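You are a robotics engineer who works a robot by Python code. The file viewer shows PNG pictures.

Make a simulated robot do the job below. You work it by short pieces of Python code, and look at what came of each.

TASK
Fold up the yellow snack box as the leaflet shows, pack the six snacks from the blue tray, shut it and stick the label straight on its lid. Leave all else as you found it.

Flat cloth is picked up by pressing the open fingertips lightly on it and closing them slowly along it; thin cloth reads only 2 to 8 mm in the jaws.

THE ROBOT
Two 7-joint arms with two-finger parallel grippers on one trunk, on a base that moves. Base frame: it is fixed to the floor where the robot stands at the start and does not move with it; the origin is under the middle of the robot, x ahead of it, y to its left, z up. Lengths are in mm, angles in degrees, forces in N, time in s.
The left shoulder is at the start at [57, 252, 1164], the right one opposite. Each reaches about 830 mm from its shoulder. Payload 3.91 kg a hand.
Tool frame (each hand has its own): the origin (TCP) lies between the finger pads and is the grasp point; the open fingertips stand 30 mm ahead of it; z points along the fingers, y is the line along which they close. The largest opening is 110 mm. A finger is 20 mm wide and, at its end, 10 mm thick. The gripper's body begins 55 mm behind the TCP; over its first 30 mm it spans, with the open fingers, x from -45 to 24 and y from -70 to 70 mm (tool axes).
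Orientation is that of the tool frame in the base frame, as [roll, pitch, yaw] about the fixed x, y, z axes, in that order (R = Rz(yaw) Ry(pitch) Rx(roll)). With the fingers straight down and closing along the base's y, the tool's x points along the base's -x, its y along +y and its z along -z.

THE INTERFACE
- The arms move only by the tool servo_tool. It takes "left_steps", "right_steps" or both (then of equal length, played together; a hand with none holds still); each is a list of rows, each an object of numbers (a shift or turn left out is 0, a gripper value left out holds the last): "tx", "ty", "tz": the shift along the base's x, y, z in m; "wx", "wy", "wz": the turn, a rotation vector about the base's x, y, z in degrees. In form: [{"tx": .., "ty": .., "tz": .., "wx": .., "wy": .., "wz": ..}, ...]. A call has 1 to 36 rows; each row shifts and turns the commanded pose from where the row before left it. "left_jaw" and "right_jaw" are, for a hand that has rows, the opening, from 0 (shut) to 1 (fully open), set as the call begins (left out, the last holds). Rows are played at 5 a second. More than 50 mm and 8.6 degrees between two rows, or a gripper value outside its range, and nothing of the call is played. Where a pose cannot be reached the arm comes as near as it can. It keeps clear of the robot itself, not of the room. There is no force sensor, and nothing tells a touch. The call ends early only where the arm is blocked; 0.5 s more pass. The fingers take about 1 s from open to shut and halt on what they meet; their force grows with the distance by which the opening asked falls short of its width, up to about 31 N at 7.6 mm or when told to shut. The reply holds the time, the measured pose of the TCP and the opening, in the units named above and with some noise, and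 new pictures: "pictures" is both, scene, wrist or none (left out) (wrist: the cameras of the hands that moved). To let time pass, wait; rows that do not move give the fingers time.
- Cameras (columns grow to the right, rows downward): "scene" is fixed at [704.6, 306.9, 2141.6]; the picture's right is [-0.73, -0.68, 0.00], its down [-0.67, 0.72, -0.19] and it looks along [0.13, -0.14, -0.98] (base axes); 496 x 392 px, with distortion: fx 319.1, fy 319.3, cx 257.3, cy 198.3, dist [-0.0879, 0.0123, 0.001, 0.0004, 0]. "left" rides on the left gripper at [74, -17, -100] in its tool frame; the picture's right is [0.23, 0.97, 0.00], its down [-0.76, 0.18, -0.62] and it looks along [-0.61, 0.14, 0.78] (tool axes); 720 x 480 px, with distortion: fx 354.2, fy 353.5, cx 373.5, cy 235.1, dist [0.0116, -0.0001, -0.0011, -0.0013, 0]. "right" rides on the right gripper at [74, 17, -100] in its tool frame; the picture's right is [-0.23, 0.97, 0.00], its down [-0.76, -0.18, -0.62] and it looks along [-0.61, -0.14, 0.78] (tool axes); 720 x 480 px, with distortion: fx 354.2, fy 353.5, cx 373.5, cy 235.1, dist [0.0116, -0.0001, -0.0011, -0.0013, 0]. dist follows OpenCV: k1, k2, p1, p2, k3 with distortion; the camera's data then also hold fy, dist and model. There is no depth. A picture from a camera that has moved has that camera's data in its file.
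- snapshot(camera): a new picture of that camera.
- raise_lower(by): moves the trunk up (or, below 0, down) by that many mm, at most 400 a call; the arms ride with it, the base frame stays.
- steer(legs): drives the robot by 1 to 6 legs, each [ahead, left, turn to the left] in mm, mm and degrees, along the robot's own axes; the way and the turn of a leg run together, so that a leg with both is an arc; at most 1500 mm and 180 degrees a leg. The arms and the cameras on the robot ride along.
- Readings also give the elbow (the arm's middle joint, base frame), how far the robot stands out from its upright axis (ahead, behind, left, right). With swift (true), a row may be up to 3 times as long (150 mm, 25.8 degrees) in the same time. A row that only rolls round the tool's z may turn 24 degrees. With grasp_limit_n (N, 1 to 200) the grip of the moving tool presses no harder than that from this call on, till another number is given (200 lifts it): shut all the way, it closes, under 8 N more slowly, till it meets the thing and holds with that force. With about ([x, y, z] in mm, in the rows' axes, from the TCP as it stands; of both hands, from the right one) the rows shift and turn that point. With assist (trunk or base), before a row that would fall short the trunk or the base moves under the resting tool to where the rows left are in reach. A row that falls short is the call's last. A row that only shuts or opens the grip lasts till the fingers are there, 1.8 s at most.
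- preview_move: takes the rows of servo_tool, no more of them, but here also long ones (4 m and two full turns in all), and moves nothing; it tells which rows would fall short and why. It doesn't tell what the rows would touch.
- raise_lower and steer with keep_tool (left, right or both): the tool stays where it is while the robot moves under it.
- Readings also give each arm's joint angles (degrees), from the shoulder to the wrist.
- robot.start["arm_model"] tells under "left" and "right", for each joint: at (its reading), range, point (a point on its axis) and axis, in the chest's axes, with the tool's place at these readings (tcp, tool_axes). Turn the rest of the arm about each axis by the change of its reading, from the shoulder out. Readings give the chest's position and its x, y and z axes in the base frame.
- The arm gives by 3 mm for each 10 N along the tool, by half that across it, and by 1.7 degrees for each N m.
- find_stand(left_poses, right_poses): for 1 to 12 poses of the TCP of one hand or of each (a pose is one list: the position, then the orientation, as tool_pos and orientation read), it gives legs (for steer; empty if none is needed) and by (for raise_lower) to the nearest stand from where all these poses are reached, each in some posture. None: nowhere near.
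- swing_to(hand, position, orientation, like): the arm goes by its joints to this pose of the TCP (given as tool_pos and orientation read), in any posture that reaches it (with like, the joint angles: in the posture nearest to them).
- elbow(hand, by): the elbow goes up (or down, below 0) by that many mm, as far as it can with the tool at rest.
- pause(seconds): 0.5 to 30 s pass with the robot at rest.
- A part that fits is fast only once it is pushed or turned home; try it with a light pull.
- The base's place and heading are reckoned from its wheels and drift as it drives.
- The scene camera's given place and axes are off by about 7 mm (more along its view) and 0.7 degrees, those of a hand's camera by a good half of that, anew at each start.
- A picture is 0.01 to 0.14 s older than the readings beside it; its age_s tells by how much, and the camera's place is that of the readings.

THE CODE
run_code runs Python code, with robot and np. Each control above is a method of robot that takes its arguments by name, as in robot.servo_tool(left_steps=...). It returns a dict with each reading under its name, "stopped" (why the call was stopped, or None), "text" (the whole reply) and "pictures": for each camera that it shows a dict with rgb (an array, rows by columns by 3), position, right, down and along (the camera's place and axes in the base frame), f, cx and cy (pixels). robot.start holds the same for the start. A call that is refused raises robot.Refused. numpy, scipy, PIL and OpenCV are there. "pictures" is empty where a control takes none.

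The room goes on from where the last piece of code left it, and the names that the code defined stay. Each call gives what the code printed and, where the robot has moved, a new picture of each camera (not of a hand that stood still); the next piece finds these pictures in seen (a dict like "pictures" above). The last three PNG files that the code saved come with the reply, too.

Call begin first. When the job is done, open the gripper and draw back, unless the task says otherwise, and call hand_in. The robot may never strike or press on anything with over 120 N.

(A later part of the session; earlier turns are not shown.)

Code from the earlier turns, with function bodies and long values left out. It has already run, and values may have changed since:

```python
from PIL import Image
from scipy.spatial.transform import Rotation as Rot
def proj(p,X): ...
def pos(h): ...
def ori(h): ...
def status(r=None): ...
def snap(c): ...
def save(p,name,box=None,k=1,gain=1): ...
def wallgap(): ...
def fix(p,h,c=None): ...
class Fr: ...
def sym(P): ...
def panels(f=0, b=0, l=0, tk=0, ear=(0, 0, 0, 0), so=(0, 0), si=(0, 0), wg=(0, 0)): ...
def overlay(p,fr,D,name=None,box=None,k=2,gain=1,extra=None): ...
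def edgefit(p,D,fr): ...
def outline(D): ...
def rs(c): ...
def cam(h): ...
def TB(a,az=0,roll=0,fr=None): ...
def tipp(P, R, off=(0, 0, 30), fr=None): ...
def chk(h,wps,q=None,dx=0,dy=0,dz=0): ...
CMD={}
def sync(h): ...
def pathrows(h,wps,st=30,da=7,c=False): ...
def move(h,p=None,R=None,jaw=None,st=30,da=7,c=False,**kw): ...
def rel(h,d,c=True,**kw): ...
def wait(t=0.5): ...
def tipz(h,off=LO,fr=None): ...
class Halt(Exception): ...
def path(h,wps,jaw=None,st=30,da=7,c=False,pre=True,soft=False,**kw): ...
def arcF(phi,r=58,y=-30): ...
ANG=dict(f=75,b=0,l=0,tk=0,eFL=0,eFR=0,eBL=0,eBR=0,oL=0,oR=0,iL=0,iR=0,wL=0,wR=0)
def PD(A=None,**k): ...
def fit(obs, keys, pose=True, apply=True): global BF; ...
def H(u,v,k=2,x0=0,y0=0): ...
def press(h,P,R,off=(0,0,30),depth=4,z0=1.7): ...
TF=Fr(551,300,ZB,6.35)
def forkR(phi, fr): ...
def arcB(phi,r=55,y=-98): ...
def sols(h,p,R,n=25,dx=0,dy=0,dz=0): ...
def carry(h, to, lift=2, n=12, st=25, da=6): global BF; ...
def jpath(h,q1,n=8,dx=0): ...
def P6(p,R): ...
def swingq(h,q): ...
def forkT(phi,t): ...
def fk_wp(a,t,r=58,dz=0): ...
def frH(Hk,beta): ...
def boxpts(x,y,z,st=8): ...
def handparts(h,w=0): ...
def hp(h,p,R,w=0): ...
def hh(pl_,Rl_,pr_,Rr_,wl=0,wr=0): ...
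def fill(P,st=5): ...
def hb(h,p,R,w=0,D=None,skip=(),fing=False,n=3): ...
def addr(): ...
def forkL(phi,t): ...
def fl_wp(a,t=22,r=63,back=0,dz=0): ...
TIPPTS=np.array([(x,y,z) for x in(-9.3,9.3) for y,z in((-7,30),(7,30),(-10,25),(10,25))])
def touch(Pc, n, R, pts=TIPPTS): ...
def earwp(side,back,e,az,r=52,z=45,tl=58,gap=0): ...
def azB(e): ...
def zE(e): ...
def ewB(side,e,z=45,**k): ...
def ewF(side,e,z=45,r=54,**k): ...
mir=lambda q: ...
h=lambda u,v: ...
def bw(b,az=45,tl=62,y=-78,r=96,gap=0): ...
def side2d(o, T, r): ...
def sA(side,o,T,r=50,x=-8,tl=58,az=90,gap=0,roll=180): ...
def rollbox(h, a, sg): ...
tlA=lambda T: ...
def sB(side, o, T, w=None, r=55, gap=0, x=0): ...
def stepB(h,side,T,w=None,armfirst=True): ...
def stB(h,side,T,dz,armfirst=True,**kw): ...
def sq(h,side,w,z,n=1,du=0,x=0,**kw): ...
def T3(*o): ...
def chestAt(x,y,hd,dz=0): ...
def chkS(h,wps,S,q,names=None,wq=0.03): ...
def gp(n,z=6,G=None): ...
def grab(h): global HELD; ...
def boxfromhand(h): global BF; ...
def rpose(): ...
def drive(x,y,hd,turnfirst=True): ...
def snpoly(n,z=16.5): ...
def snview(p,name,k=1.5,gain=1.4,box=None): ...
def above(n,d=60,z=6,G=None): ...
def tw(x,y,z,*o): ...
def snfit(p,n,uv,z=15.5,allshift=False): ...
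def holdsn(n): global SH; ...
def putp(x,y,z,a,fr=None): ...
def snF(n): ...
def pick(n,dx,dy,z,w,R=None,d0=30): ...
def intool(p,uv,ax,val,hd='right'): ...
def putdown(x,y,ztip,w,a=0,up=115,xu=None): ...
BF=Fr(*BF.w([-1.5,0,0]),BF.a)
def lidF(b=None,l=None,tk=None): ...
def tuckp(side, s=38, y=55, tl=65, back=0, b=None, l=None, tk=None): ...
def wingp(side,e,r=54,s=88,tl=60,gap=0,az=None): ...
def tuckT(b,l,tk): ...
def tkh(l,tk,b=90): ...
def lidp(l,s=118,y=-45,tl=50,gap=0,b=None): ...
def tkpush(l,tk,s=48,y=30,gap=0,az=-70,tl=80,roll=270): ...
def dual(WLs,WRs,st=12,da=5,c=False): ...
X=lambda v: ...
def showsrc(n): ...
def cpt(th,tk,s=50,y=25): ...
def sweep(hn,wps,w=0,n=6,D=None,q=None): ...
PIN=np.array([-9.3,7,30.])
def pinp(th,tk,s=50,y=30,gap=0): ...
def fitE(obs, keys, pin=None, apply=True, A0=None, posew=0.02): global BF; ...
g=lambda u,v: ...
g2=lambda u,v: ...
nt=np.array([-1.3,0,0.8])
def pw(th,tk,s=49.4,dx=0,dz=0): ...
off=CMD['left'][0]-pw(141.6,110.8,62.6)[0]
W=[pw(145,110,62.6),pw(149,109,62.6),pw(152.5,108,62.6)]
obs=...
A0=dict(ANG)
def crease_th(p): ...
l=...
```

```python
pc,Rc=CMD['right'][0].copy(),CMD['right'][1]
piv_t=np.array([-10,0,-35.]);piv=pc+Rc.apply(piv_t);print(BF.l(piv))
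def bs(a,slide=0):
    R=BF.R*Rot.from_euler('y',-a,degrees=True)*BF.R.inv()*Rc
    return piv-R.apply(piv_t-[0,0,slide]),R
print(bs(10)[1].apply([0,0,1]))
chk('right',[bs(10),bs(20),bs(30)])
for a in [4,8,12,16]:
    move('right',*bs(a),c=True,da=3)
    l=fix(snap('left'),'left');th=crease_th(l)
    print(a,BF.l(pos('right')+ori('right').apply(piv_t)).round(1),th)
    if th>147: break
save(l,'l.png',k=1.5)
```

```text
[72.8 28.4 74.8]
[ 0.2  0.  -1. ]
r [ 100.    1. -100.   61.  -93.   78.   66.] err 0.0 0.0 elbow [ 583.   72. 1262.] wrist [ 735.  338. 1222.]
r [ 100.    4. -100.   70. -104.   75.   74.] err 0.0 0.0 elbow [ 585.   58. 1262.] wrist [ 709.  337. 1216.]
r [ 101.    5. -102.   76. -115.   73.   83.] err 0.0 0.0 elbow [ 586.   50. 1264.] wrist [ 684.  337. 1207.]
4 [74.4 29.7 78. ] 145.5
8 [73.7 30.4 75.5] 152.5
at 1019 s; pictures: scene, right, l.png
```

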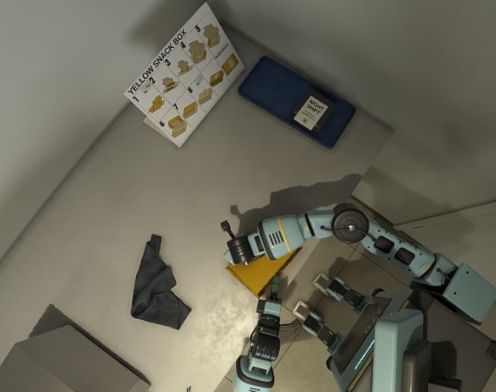

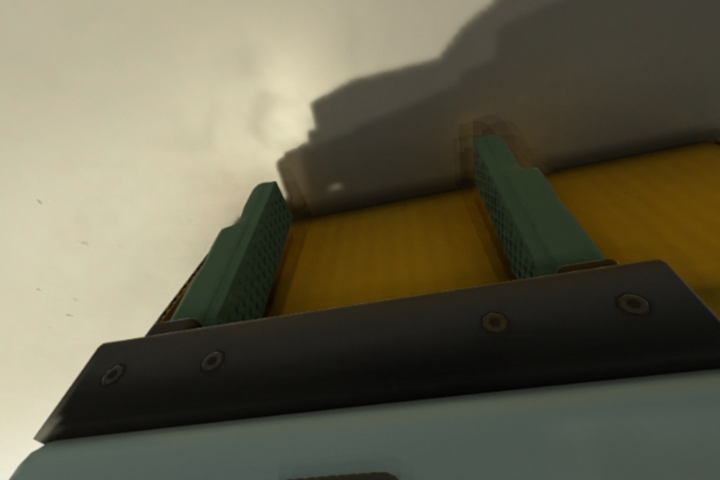

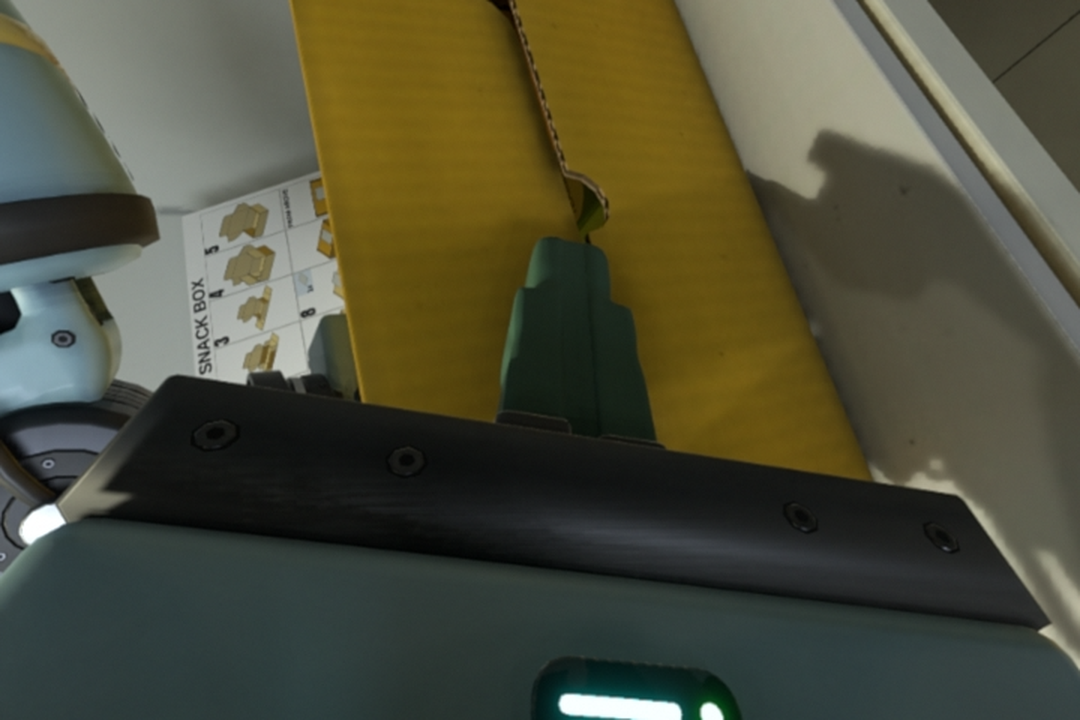

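```python
move('right',*bs(13),c=True,da=3)
l=fix(snap('left'),'left');print(crease_th(l));save(l,'l0.png',k=1)
rel('left',BF.R.apply([-30,15,25]),c=True,st=12)
l=fix(snap('left'),'left');th=crease_th(l);print(th)
overlay(l,BF,PD(l=th-ANG['b'],tk=104),'l.png',k=1.5)
```

```text
153.75
158.25
at 1021 s; pictures: scene, right, left, l0.png, l.png
```

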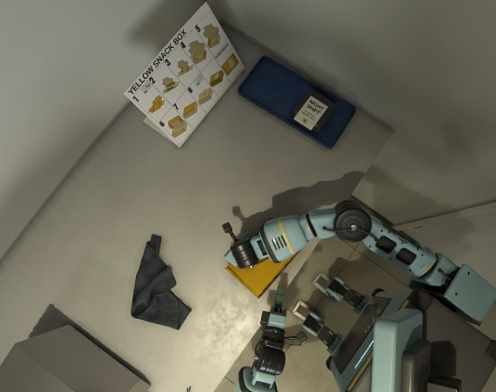

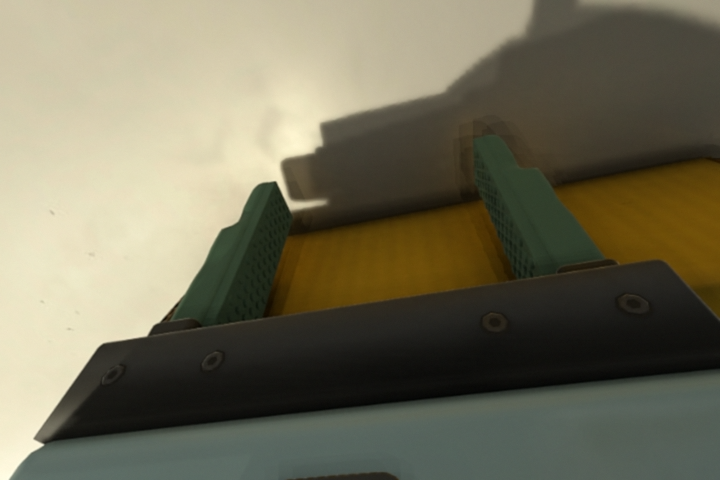

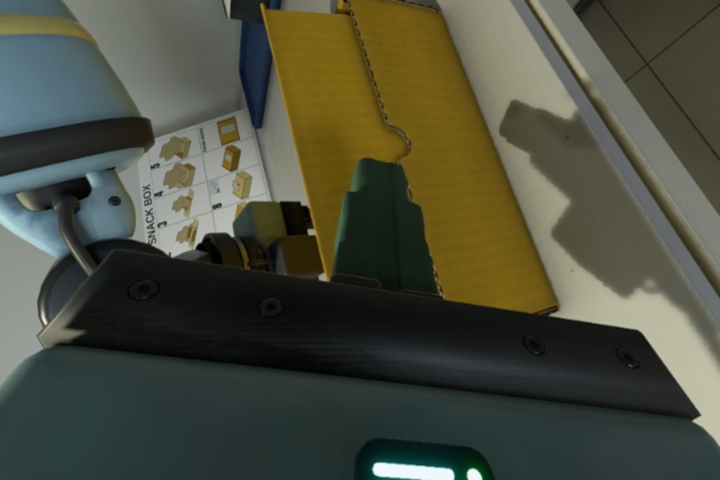

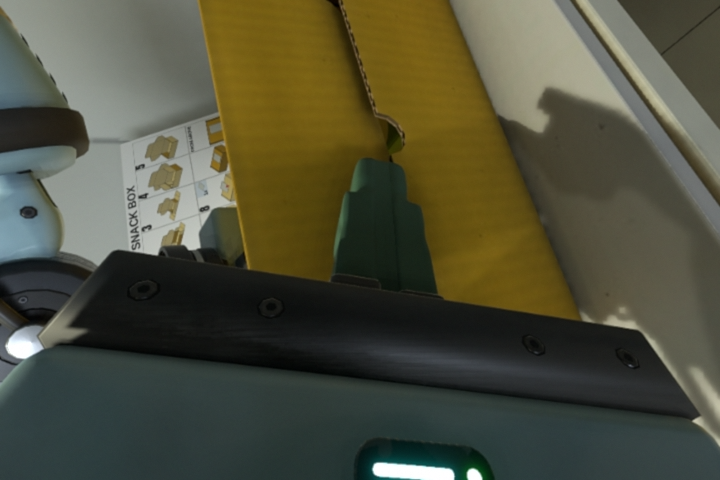

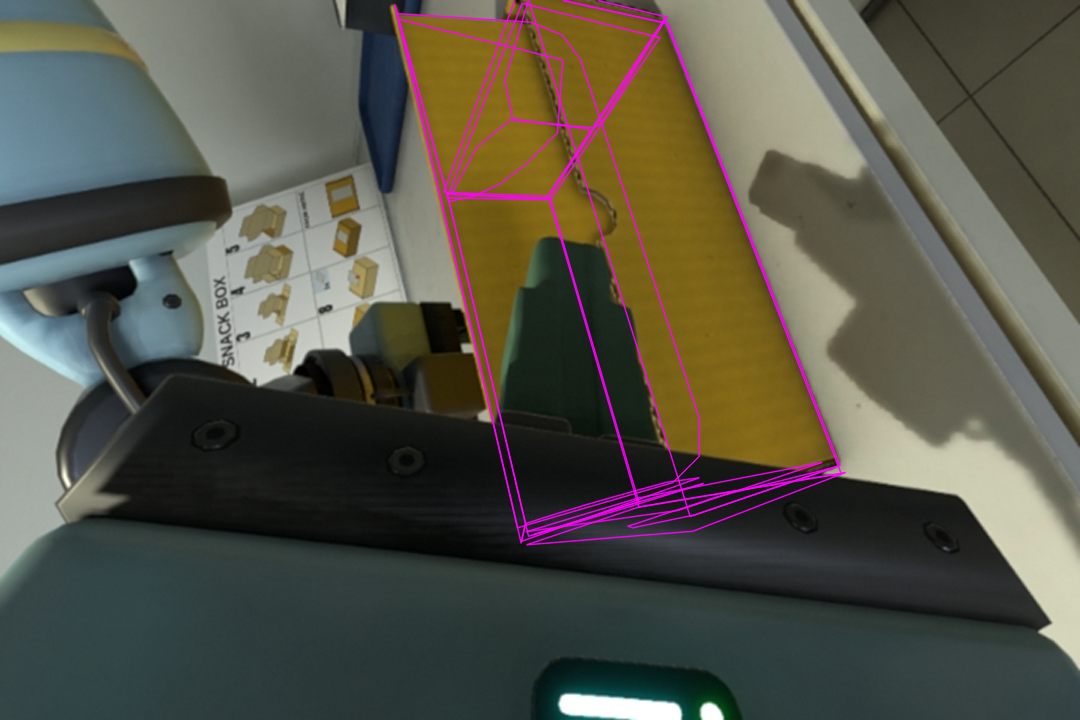

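```python
ANG.update(l=158.25-ANG['b'],tk=104)
RL2=TB(58,-66,270)
def lp(th,s=122,y=35,gap=0,R=None):
    R=R or RL2
    P1,P2,el,et=lidF(None,th-ANG['b'],0);n=np.array([el[2],0,-el[0]])
    return (tipp(P1+s*el+[0,y,0]+n*(1.5+gap),R,PIN),R)
W=[(pos('left')+[0,0,45],ori('left')),lp(158,gap=15),lp(158,gap=0),lp(166),lp(174)]
for (p,R),th in zip(W,[158,158,158,166,174]):
    print(p.round(),hb('left',p,R,0,PD(l=th-ANG['b'],tk=270-th-6)),hh(p,R,pos('right'),ori('right'),0,80))
chk('left',W)
print(hb('left',*lp(182),0,PD(l=182-ANG['b'],tk=88)))
```

```text
[ 561.  365. 1162.] [(70, 'body', 'l'), (72, 'body', 't'), (76, 'body', 'wL')] (108, 'fing', 'wrist')
[ 626.  358. 1152.] [(27, 'body', 'l'), (30, 'body', 'wL'), (31, 'body', 't')] (41, 'body', 'wrist')
[ 620.  358. 1138.] [(22, 'body', 'l'), (25, 'body', 't'), (25, 'body', 'wL')] (49, 'body', 'wrist')
[ 615.  358. 1122.] [(23, 'body', 'l'), (26, 'body', 't'), (26, 'body', 'wL')] (57, 'body', 'wrist')
[ 611.  358. 1105.] [(22, 'body', 'oL'), (24, 'body', 'l'), (27, 'body', 'f')] (64, 'body', 'wrist')
l [ 58.  48. -47. 141.  63. -54. 107.] err 0.2 0.0 elbow [ 364.  769. 1116.] wrist [ 471.  510. 1245.]
l [ 67.  42. -53. 123.  78. -56.  89.] err 0.1 0.0 elbow [ 407.  745. 1133.] wrist [ 557.  504. 1253.]
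l [ 66.  43. -55. 124.  77. -54.  89.] err 0.1 0.0 elbow [ 400.  750. 1131.] wrist [ 552.  504. 1239.]
l [ 64.  44. -55. 125.  75. -52.  89.] err 0.1 0.0 elbow [ 393.  752. 1123.] wrist [ 546.  503. 1223.]
l [ 61.  44. -56. 125.  73. -51.  88.] err 0.1 0.0 elbow [ 386.  752. 1114.] wrist [ 543.  503. 1206.]
[(14, 'body', 'oL'), (18, 'body', 'f'), (19, 'body', 'eFL')]
at 1021 s; pictures: none, as the robot has not moved
```

```python
path('left',W[:2],st=25)
sync('left')
path('left',W[2:],st=8,c=True)
l=fix(snap('left'),'left');overlay(l,BF,PD(l=174-ANG['b'],tk=95),'l0.png',k=1.5)
sync('right')
p0=pos('right')
path('right',[(p0+BF.R.apply([10,0,15]),ori('right')),(p0+BF.R.apply([12,-20,110]),TB(5,0,180))],st=20)
status()
l=fix(snap('left'),'left');r=fix(snap('right'),'right');overlay(r,BF,PD(l=174-ANG['b'],tk=95),'r.png',k=1.5)
```

```text
left [610.5, 356.6, 1104.1] [-121.9, 0.3, -154.7] w 0.1 q [64.7, 46.3, -60.5, 125.4, 73.5, -47.7, 89.4] el [388.0, 759.6, 1127.1]
right [783.0, 320.3, 1144.0] [-179.9, -5.1, 1.5] w 79.5 q [114.3, -0.5, -106.7, 52.0, -71.3, 84.0, 54.9] el [571.5, 81.1, 1337.8]
stopped None base [217.2, 263.6, 6.7] chest [207.2, 262.0, 1258.2] t 1026.2
at 1026 s; pictures: scene, right, left, l0.png, r.png
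```

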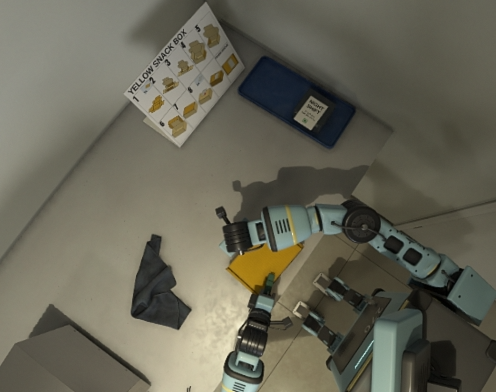

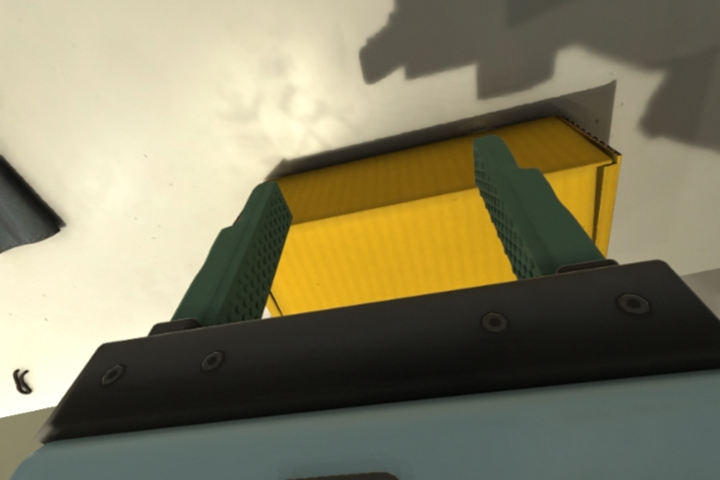

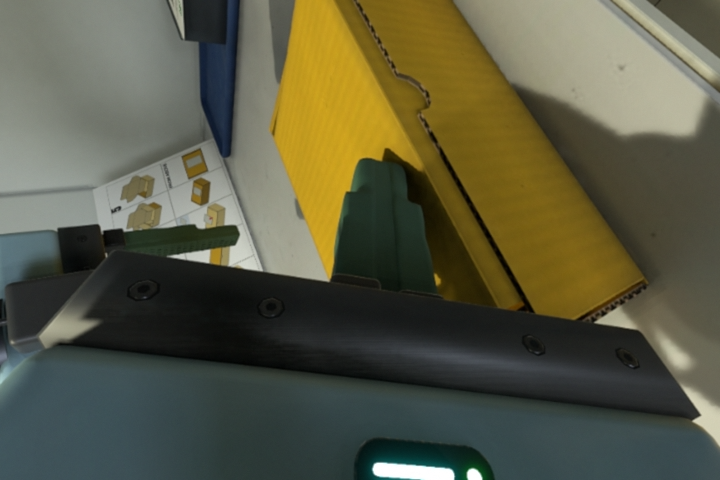

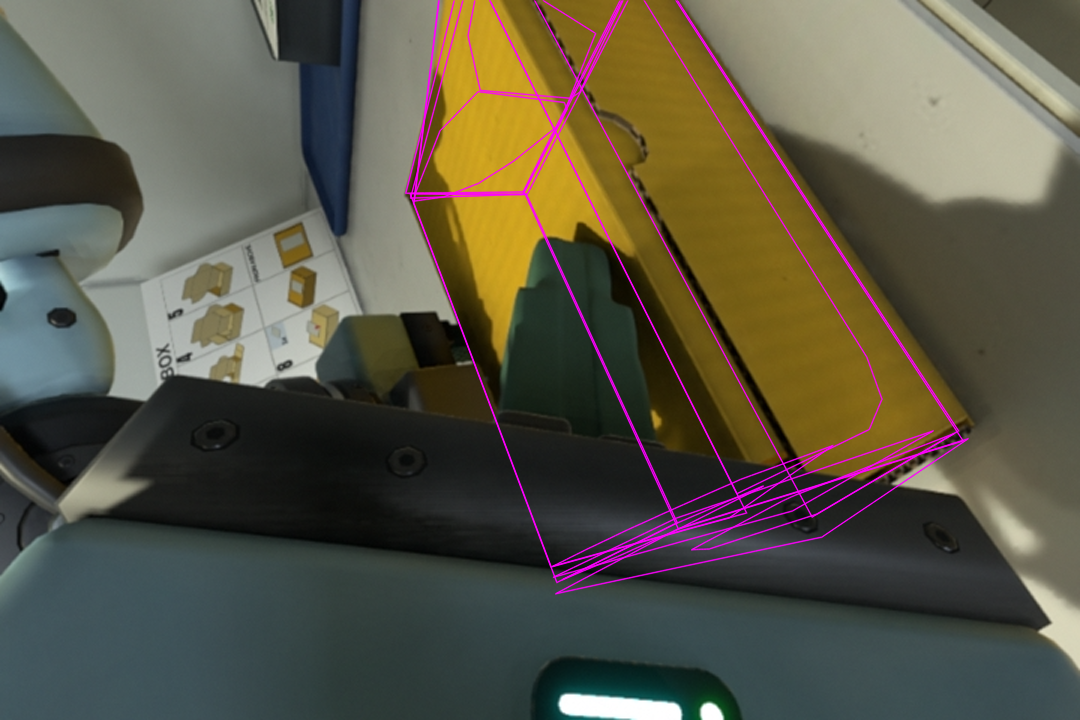

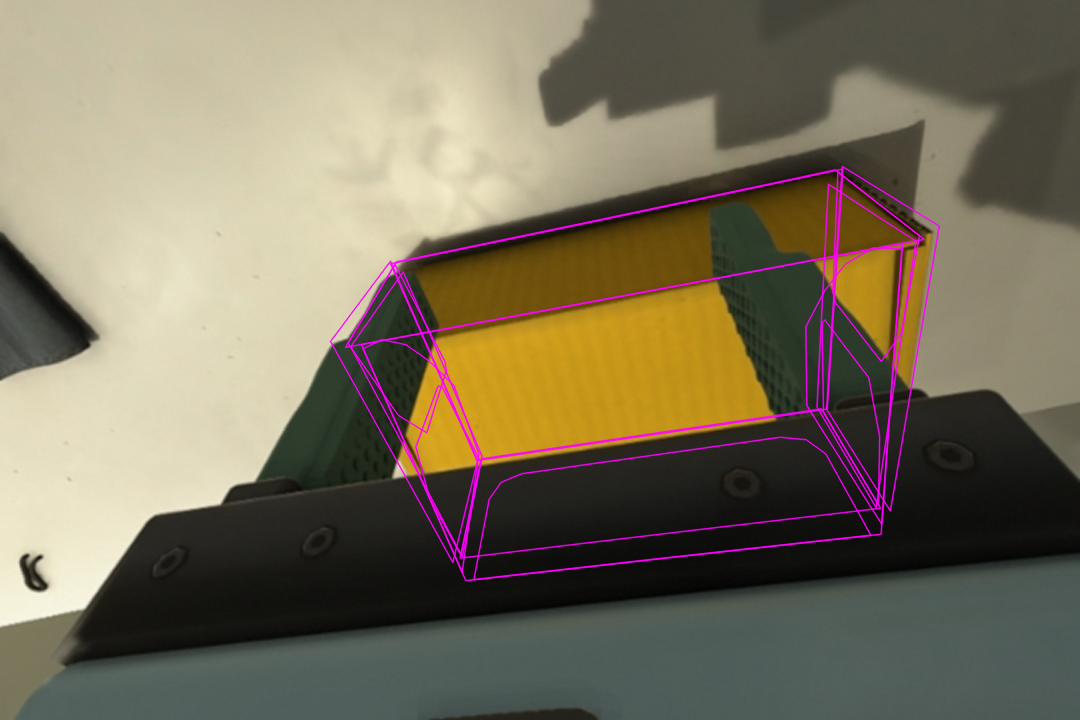

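```python
path('left',[lp(178),lp(181.5)],st=5,c=True)
wait(0.6)
print('pin',BF.l(pos('left')+ori('left').apply(PIN)).round(1),'cmd',BF.l(CMD['left'][0]+CMD['left'][1].apply(PIN)).round(1))
l=fix(snap('left'),'left');overlay(l,BF,PD(l=181-ANG['b'],tk=89),'l0.png',k=1.5);save(l,'l.png',box=(250,0,720,340),k=2.5)
```

```text
pin [-50.7  36.4  76.2] cmd [-51.2  35.   75.2]
at 1028 s; pictures: scene, left, l0.png, l.png
```

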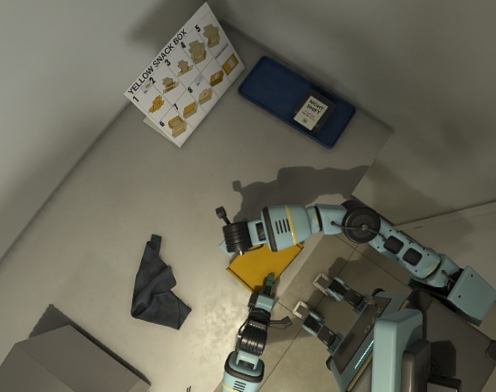

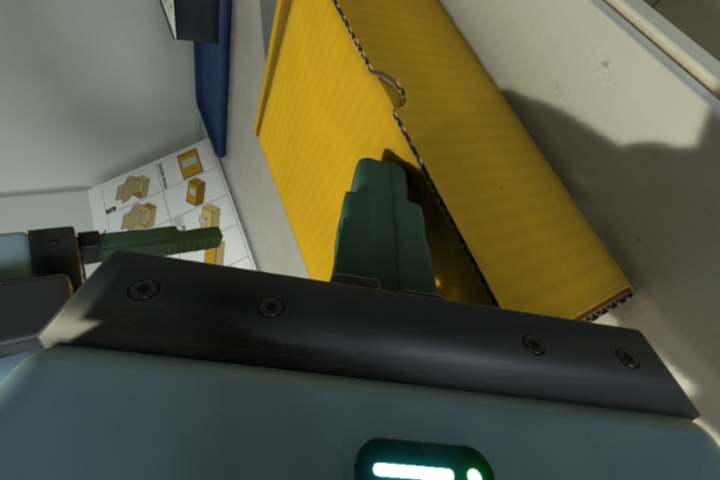

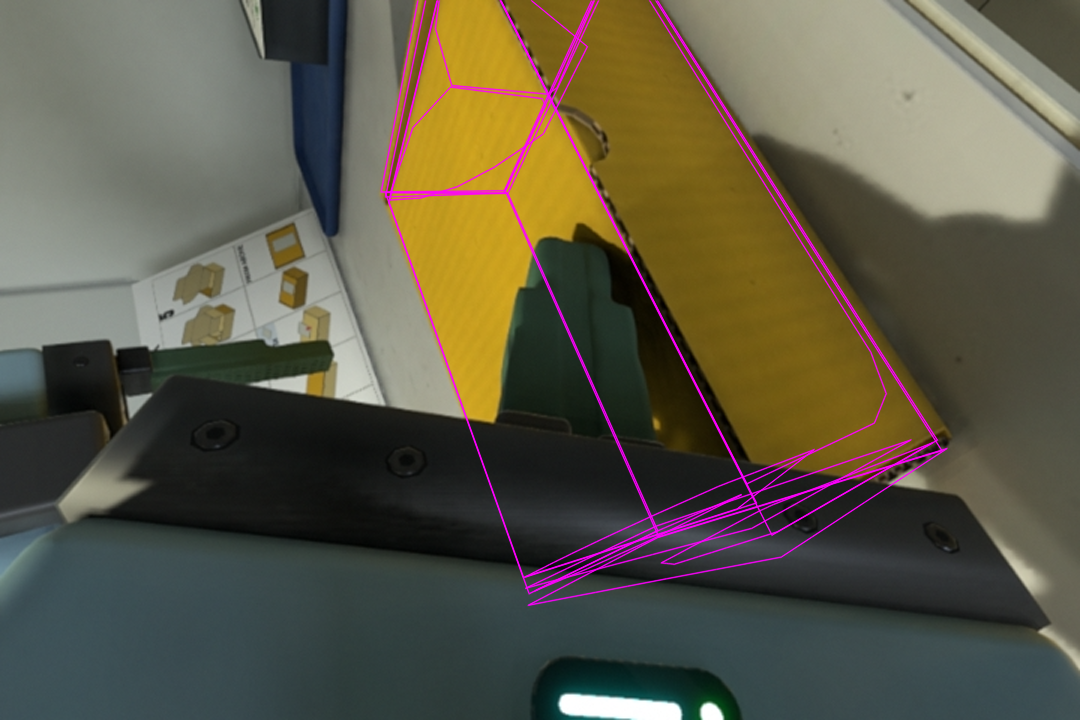

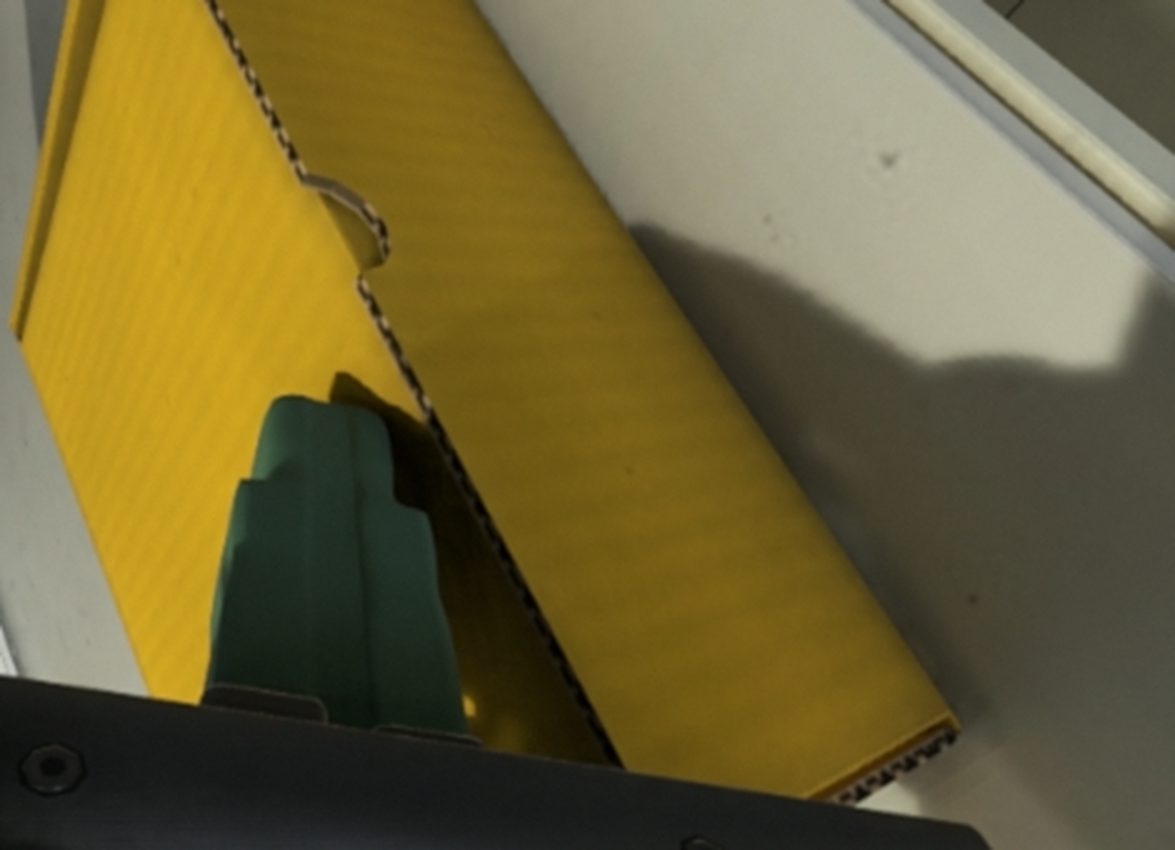

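```python
rel('left',[0,0,-2.5],c=True,st=3); wait(0.8)
print('pin',BF.l(pos('left')+ori('left').apply(PIN)).round(1))
rel('left',[0,0,12],c=True,st=4)
rel('left',BF.R.apply([-15,20,22]),c=True,st=15)
l=fix(snap('left'),'left');save(l,'l0.png',box=(200,0,720,340),k=2)
wait(8)
l2=fix(snap('left'),'left');save(l2,'l.png',box=(200,0,720,340),k=2)
```

```text
pin [-50.3  34.8  75.7]
at 1039 s; pictures: scene, left, l0.png, l.png
```

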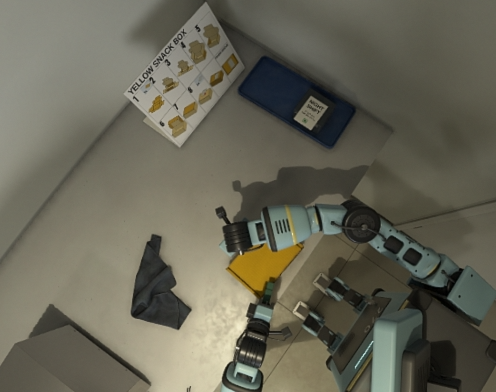

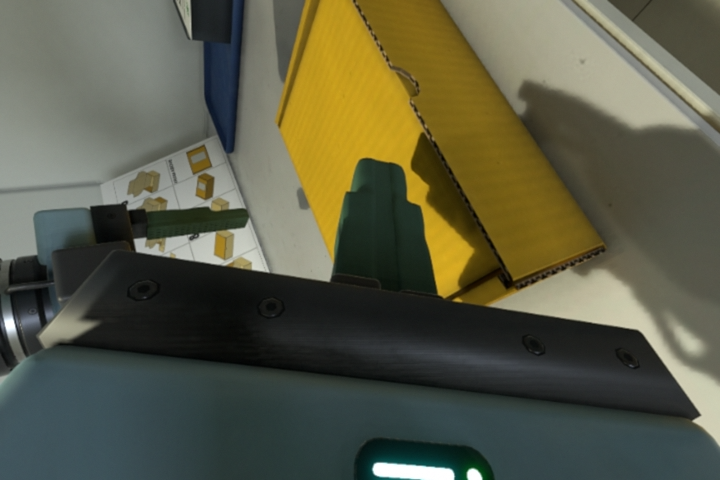

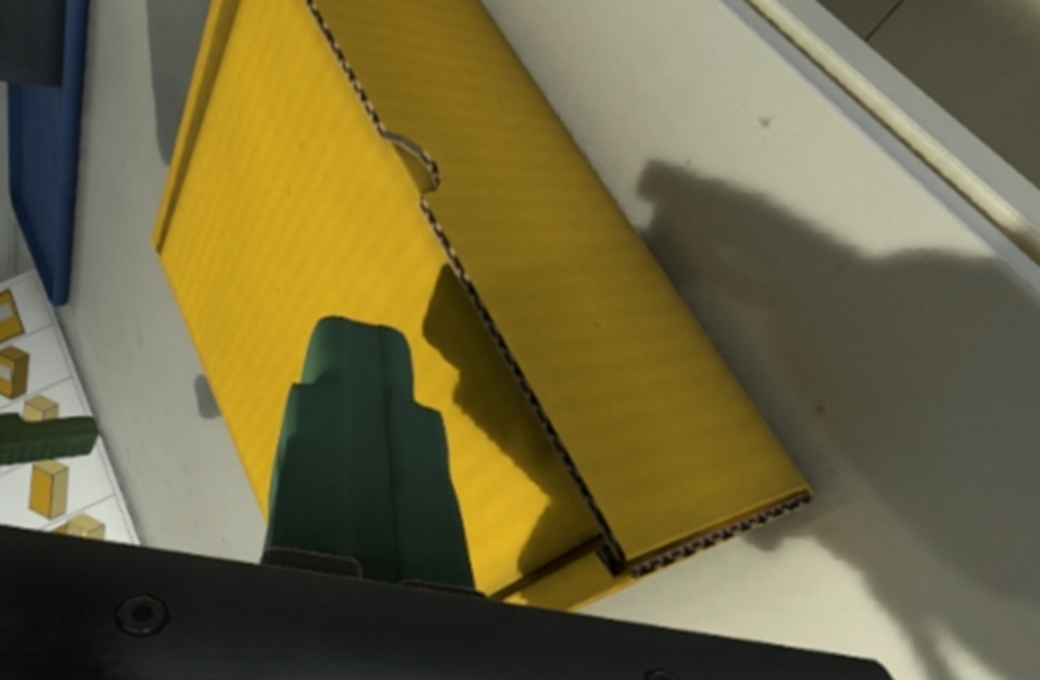

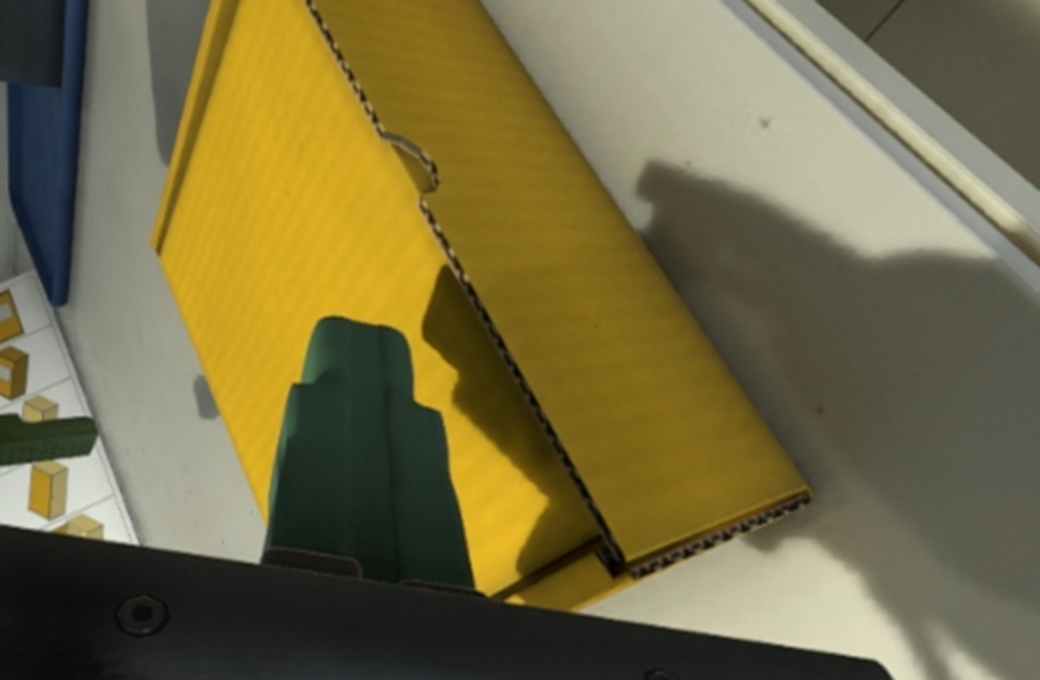

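```python
ANG.update(l=181-ANG['b'],tk=89)
rel('left',[-10,90,80],c=False,st=35)
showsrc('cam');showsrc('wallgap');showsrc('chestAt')
def look(hn,C,T,up=(0,0,1),fr=None):
    # tool pose so that camera sits at C and looks at T (frame fr), picture-up near 'up'
    fr=fr or TF
    sg=1 if hn=='right' else -1
    ri=np.array([-0.23*sg,0.97,0]);dn=np.array([-0.76,-0.18*sg,-0.62]);al=np.array([-0.61,-0.14*sg,0.78])
    Cw,Tw=fr.w(np.array(C,float)),fr.w(np.array(T,float));a=Tw-Cw;a/=np.linalg.norm(a)
    u=fr.R.apply(np.array(up,float));d=-(u-a*(u@a));d/=np.linalg.norm(d);rr=np.cross(d,a)
    R=Rot.align_vectors([rr,d,a],[ri,dn,al])[0]
    return Cw-R.apply([74,17*sg,-100]),R
print(rpose())
for C,T,up in [((400,-190,260),(700,-330,60),(0,0,1)),((400,-190,260),(700,-330,60),(0,0,-1))]:
    p,R=look('right',C,T,up);print(TF.l(p).round(),R.as_matrix().round(2));chk('right',[(p,R)])
```

```text
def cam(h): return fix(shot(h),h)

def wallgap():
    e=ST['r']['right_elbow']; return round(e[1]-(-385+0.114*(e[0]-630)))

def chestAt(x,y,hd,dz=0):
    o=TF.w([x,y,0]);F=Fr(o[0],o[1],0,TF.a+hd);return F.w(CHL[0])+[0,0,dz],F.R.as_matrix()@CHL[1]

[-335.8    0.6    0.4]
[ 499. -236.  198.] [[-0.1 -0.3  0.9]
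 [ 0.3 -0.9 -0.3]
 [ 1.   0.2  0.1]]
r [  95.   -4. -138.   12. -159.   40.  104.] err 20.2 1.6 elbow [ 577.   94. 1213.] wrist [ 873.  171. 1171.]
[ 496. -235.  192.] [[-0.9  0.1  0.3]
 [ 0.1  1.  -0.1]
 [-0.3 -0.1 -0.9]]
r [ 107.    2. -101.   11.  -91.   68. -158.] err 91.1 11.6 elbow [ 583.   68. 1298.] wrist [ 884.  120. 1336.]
at 1041 s; pictures: scene, left
```

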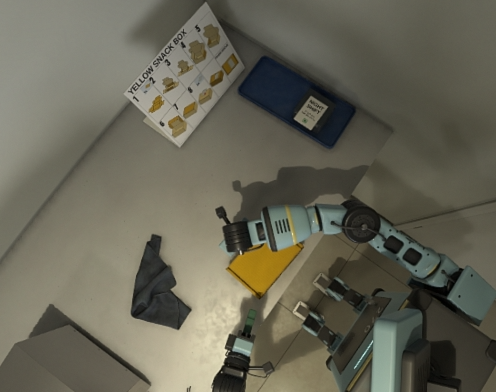

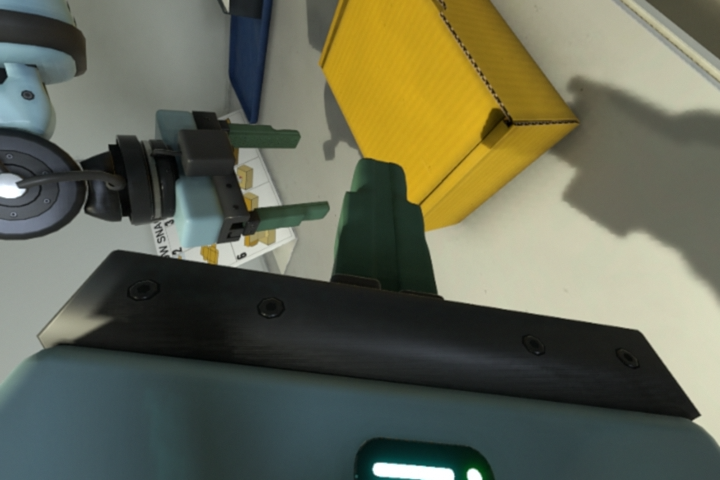

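```python
p,R=look('right',(340,-230,270),(690,-400,60),(0,0,1));print(TF.l(p).round())
sync('right')
W=[(pos('right')+[0,-60,70],TB(30,0,180)),(p,R)]
sweep('right',W,80,3)
```

```text
[ 441. -279.  213.]
[ 784.  302. 1167.] [(73, 'fing', 'b'), (73, 'fing', 'l')]
[ 784.  282. 1190.] [(96, 'fing', 'b'), (96, 'fing', 'l')]
[ 784.  262. 1214.] [(119, 'fing', 'oR'), (120, 'fing', 'b')]
[ 862.  199. 1211.] [(142, 'body', 'b'), (142, 'body', 'l')]
[ 941.  135. 1208.] [(134, 'wrist', 'oR'), (135, 'wrist', 'iR')]
[1020.   71. 1206.] [(84, 'wrist', 'oR'), (89, 'wrist', 'b')]
r [ 121.   17. -100.   85.  -97.   79.   74.] err 0.0 0.0 elbow [ 566.  -23. 1374.] wrist [ 689.  261. 1378.]
r [ 110.    8. -146.   50. -163.   60.  118.] err 0.7 0.3 elbow [ 587.   19. 1299.] wrist [ 844.  135. 1173.]
at 1041 s; pictures: none, as the robot has not moved
```

```python
R=TB(20,-28,0,TF);p=TF.w([350,-270,190])
W=[(pos('right')+[0,-40,70],TB(10,0,120)),(TF.w([280,-150,220]),TB(15,-20,60,TF)),(p,R)]
sweep('right',W,80,2)
```

```text
[ 784.  302. 1179.] [(75, 'fing', 'b'), (75, 'fing', 'l')]
[ 784.  282. 1214.] [(106, 'fing', 'l'), (107, 'fing', 'b')]
[ 815.  232. 1213.] [(106, 'fing', 'b'), (106, 'fing', 'l')]
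[ 846.  182. 1212.] [(113, 'fing', 'oR'), (116, 'fing', 'b')]
[ 887.  126. 1197.] [(164, 'fing', 'oR'), (170, 'fing', 'b')]
[ 929.   70. 1182.] [(179, 'cam', 'oR'), (182, 'cam', 'b')]
r [ 120.    8. -101.   61.  -76.   88.   -2.] err 0.0 0.0 elbow [ 569.   34. 1370.] wrist [ 751.  282. 1401.]
r [ 118.   16. -101.   58.  -84.   88.  -59.] err 0.0 0.0 elbow [ 572.  -13. 1359.] wrist [ 798.  193. 1396.]
r [ 111.   16.  -99.   36.  -94.   83. -132.] err 0.2 0.0 elbow [ 582.  -15. 1321.] wrist [ 868.   94. 1361.]
at 1041 s; pictures: none, as the robot has not moved
```

```python
path('right',W,st=45,da=8)
status();print(wallgap())
r=cam('right');rA=r;save(r,'r.png',k=1.5)
```

```text
left [586.4, 466.5, 1198.9] [-122.0, 0.4, -154.7] w 0.1 q [68.7, 64.7, -46.3, 127.5, 103.6, -53.8, 74.6] el [314.8, 817.3, 1193.1]
right [926.0, 69.4, 1183.0] [-179.9, 20.0, 158.6] w 79.5 q [112.4, 16.7, -103.5, 37.8, -89.4, 81.6, -131.4] el [580.8, -17.3, 1326.7]
stopped None base [217.2, 263.5, 6.7] chest [207.4, 261.9, 1258.2] t 1045.3
373
at 1046 s; pictures: scene, right, r.png
```

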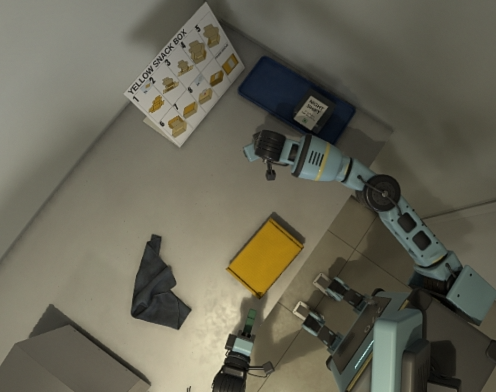

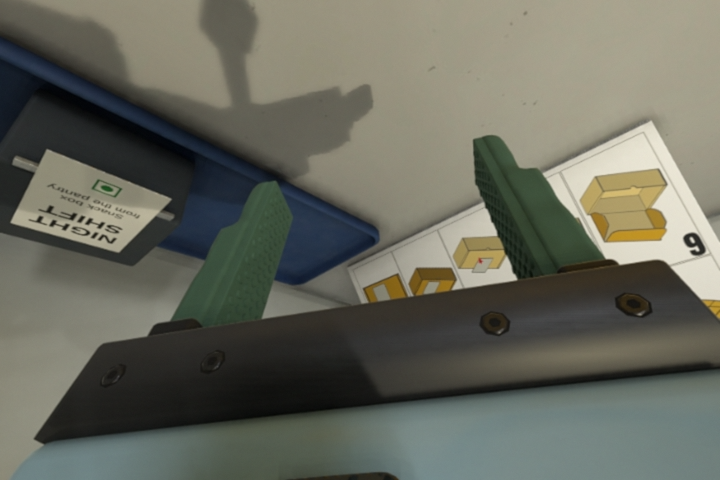

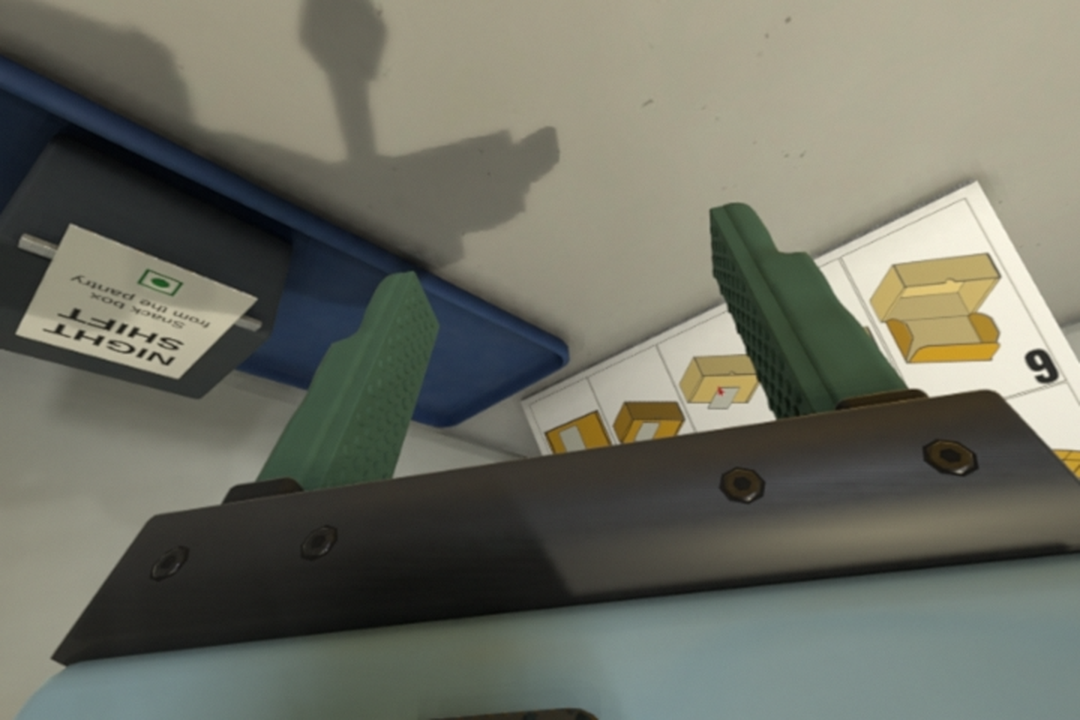

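```python
R=TB(48,-22,0,TF);p=TF.w([430,-350,165])
chk('right',[(p,R)])
path('right',[(p,R)],st=35,da=7)
r=cam('right');rB=r;save(r,'r.png',k=1.5)
```

```text
r [ 105.   21. -102.   36. -113.   53. -132.] err 0.1 0.0 elbow [ 583.  -44. 1284.] wrist [ 881.   38. 1285.]
at 1048 s; pictures: scene, right, r.png
```

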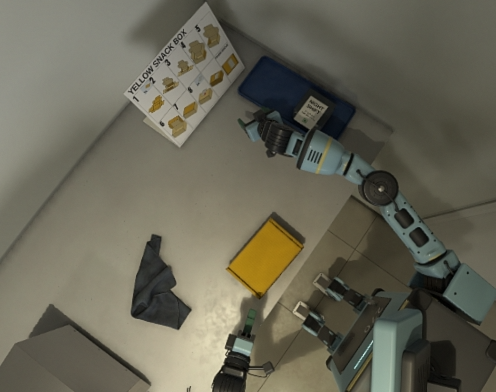

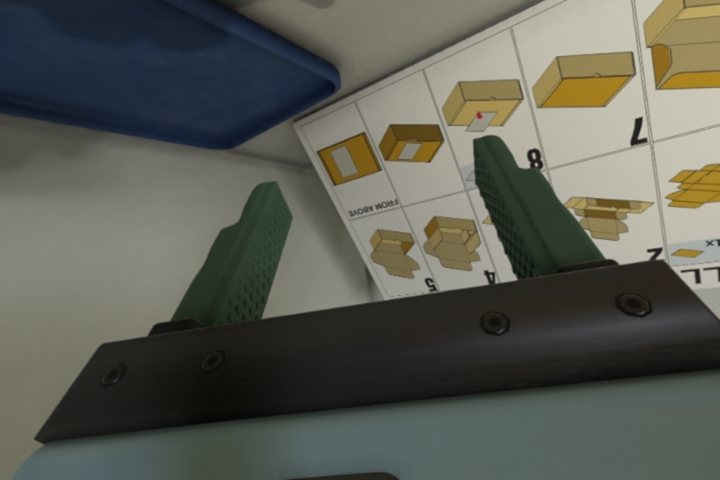

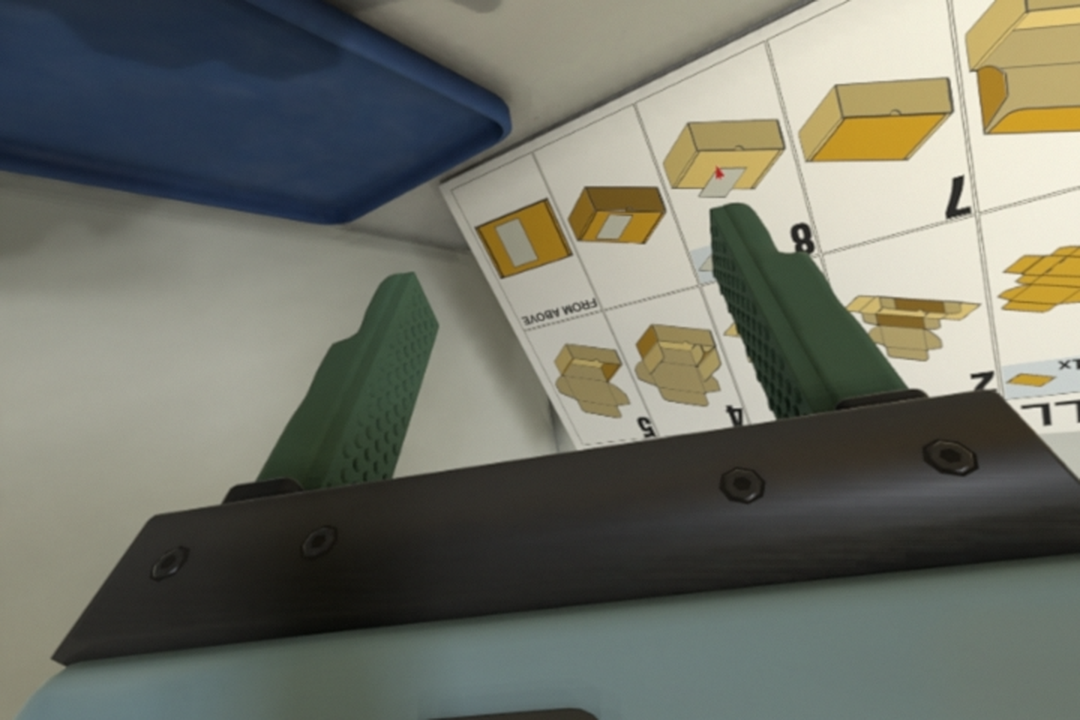

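```python
a=r['rgb'][70:200,305:535]
im=Image.fromarray(a).resize((230*6,130*6),Image.LANCZOS).rotate(180);im.save('z.png')
a=r['rgb'][125:192,310:388]
im=Image.fromarray(a).resize((78*14,67*14),Image.BICUBIC).rotate(180);im.save('z2.png')
```

```text
at 1048 s; pictures: z.png, z2.png
```

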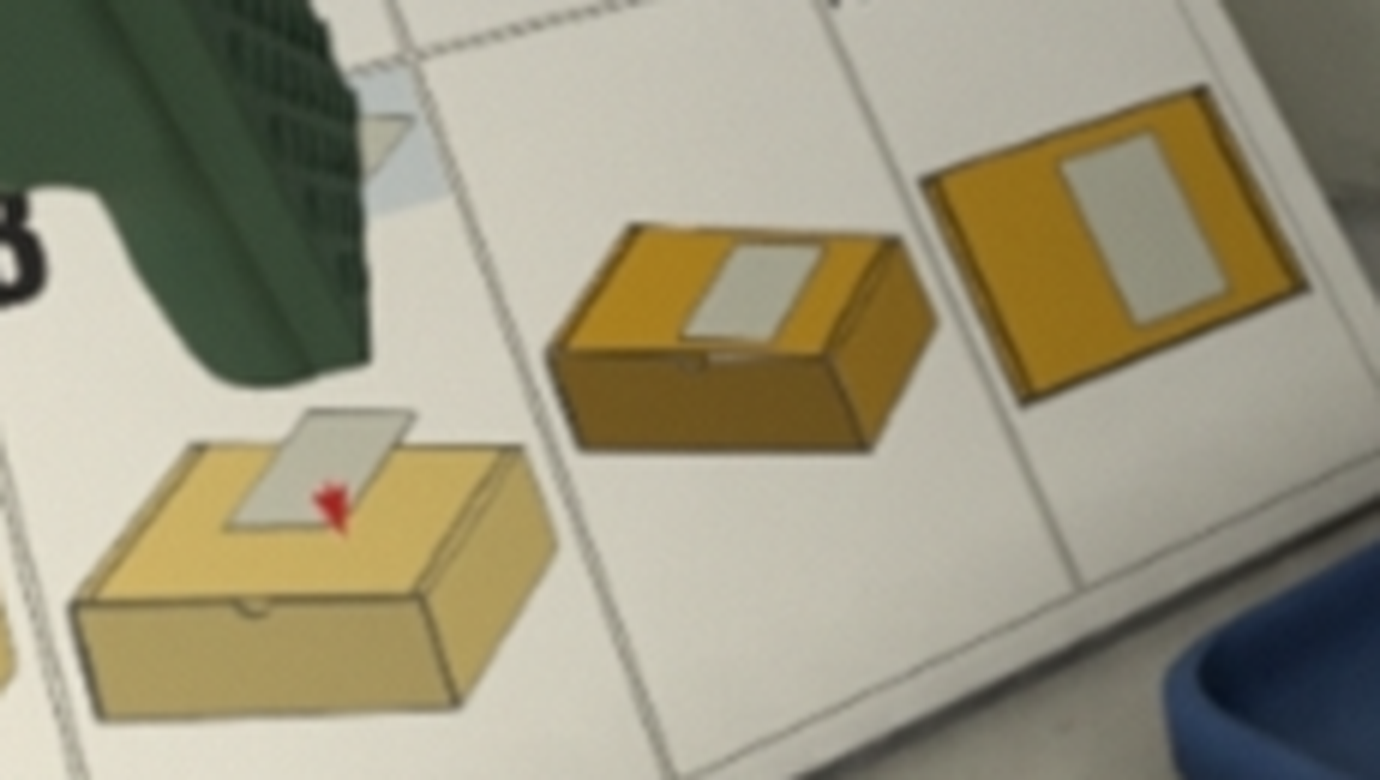

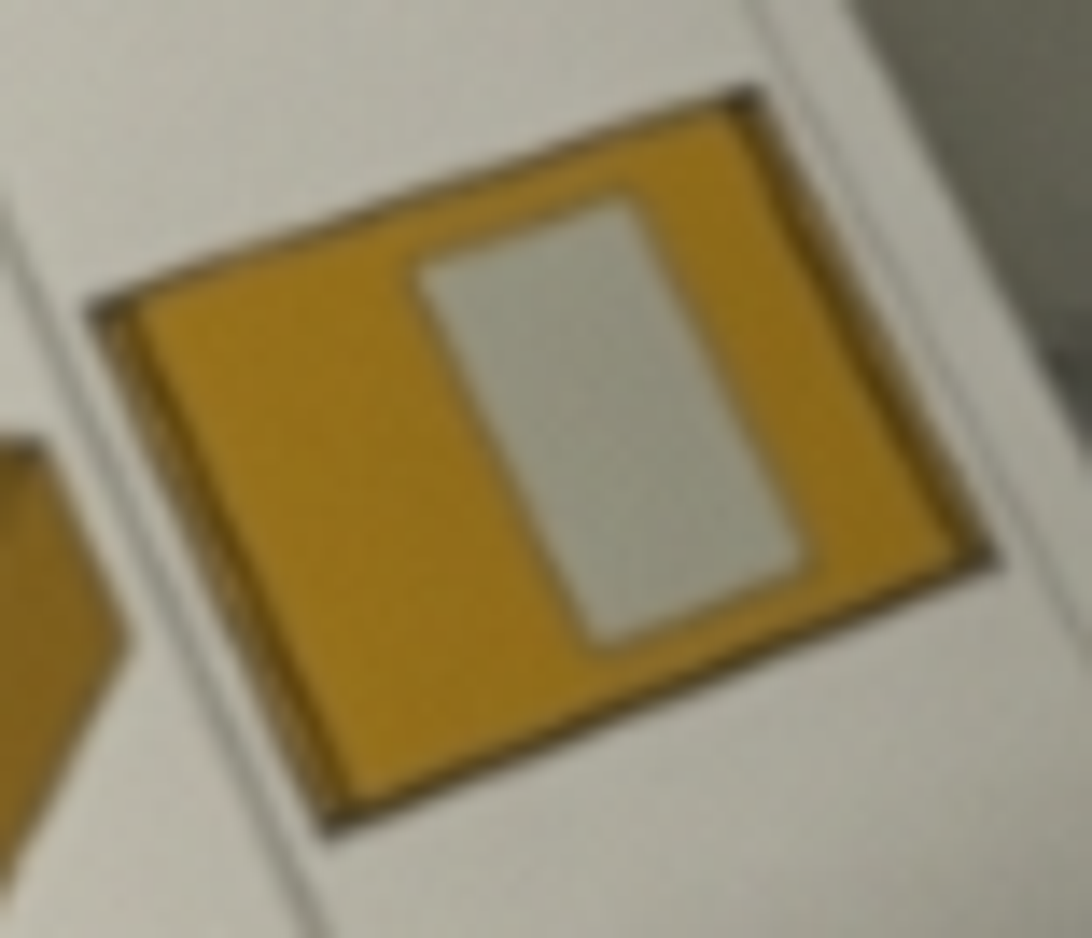

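```python
import cv2
Hh=cv2.getPerspectiveTransform(np.float32([[87,306],[756,84],[1001,564],[326,840]]),np.float32([[75,115],[75,-115],[-75,-115],[-75,115]]))
Lc=cv2.perspectiveTransform(np.float32([[[405,262],[627,186],[815,567],[598,660]]]),Hh)[0];print(Lc,Lc.mean(0))
R=TB(35,-70,0,TF);p=TF.w([290,-440,185])
chk('right',[(p,R)])
path('right',[(p,R)],st=35,da=7)
r=cam('right');rC=r;save(r,'r.png',k=1.5);print(wallgap())
```

```text
[[ 58.8  19.1]
 [ 59.  -58.4]
 [-57.1 -58.2]
 [-58.7  18. ]] [  0.5 -19.9]
r [ 115.   35. -109.   58. -109.   90.  -89.] err 0.1 0.0 elbow [ 553. -121. 1328.] wrist [ 840.   -8. 1333.]
278
at 1050 s; pictures: scene, right, r.png
```

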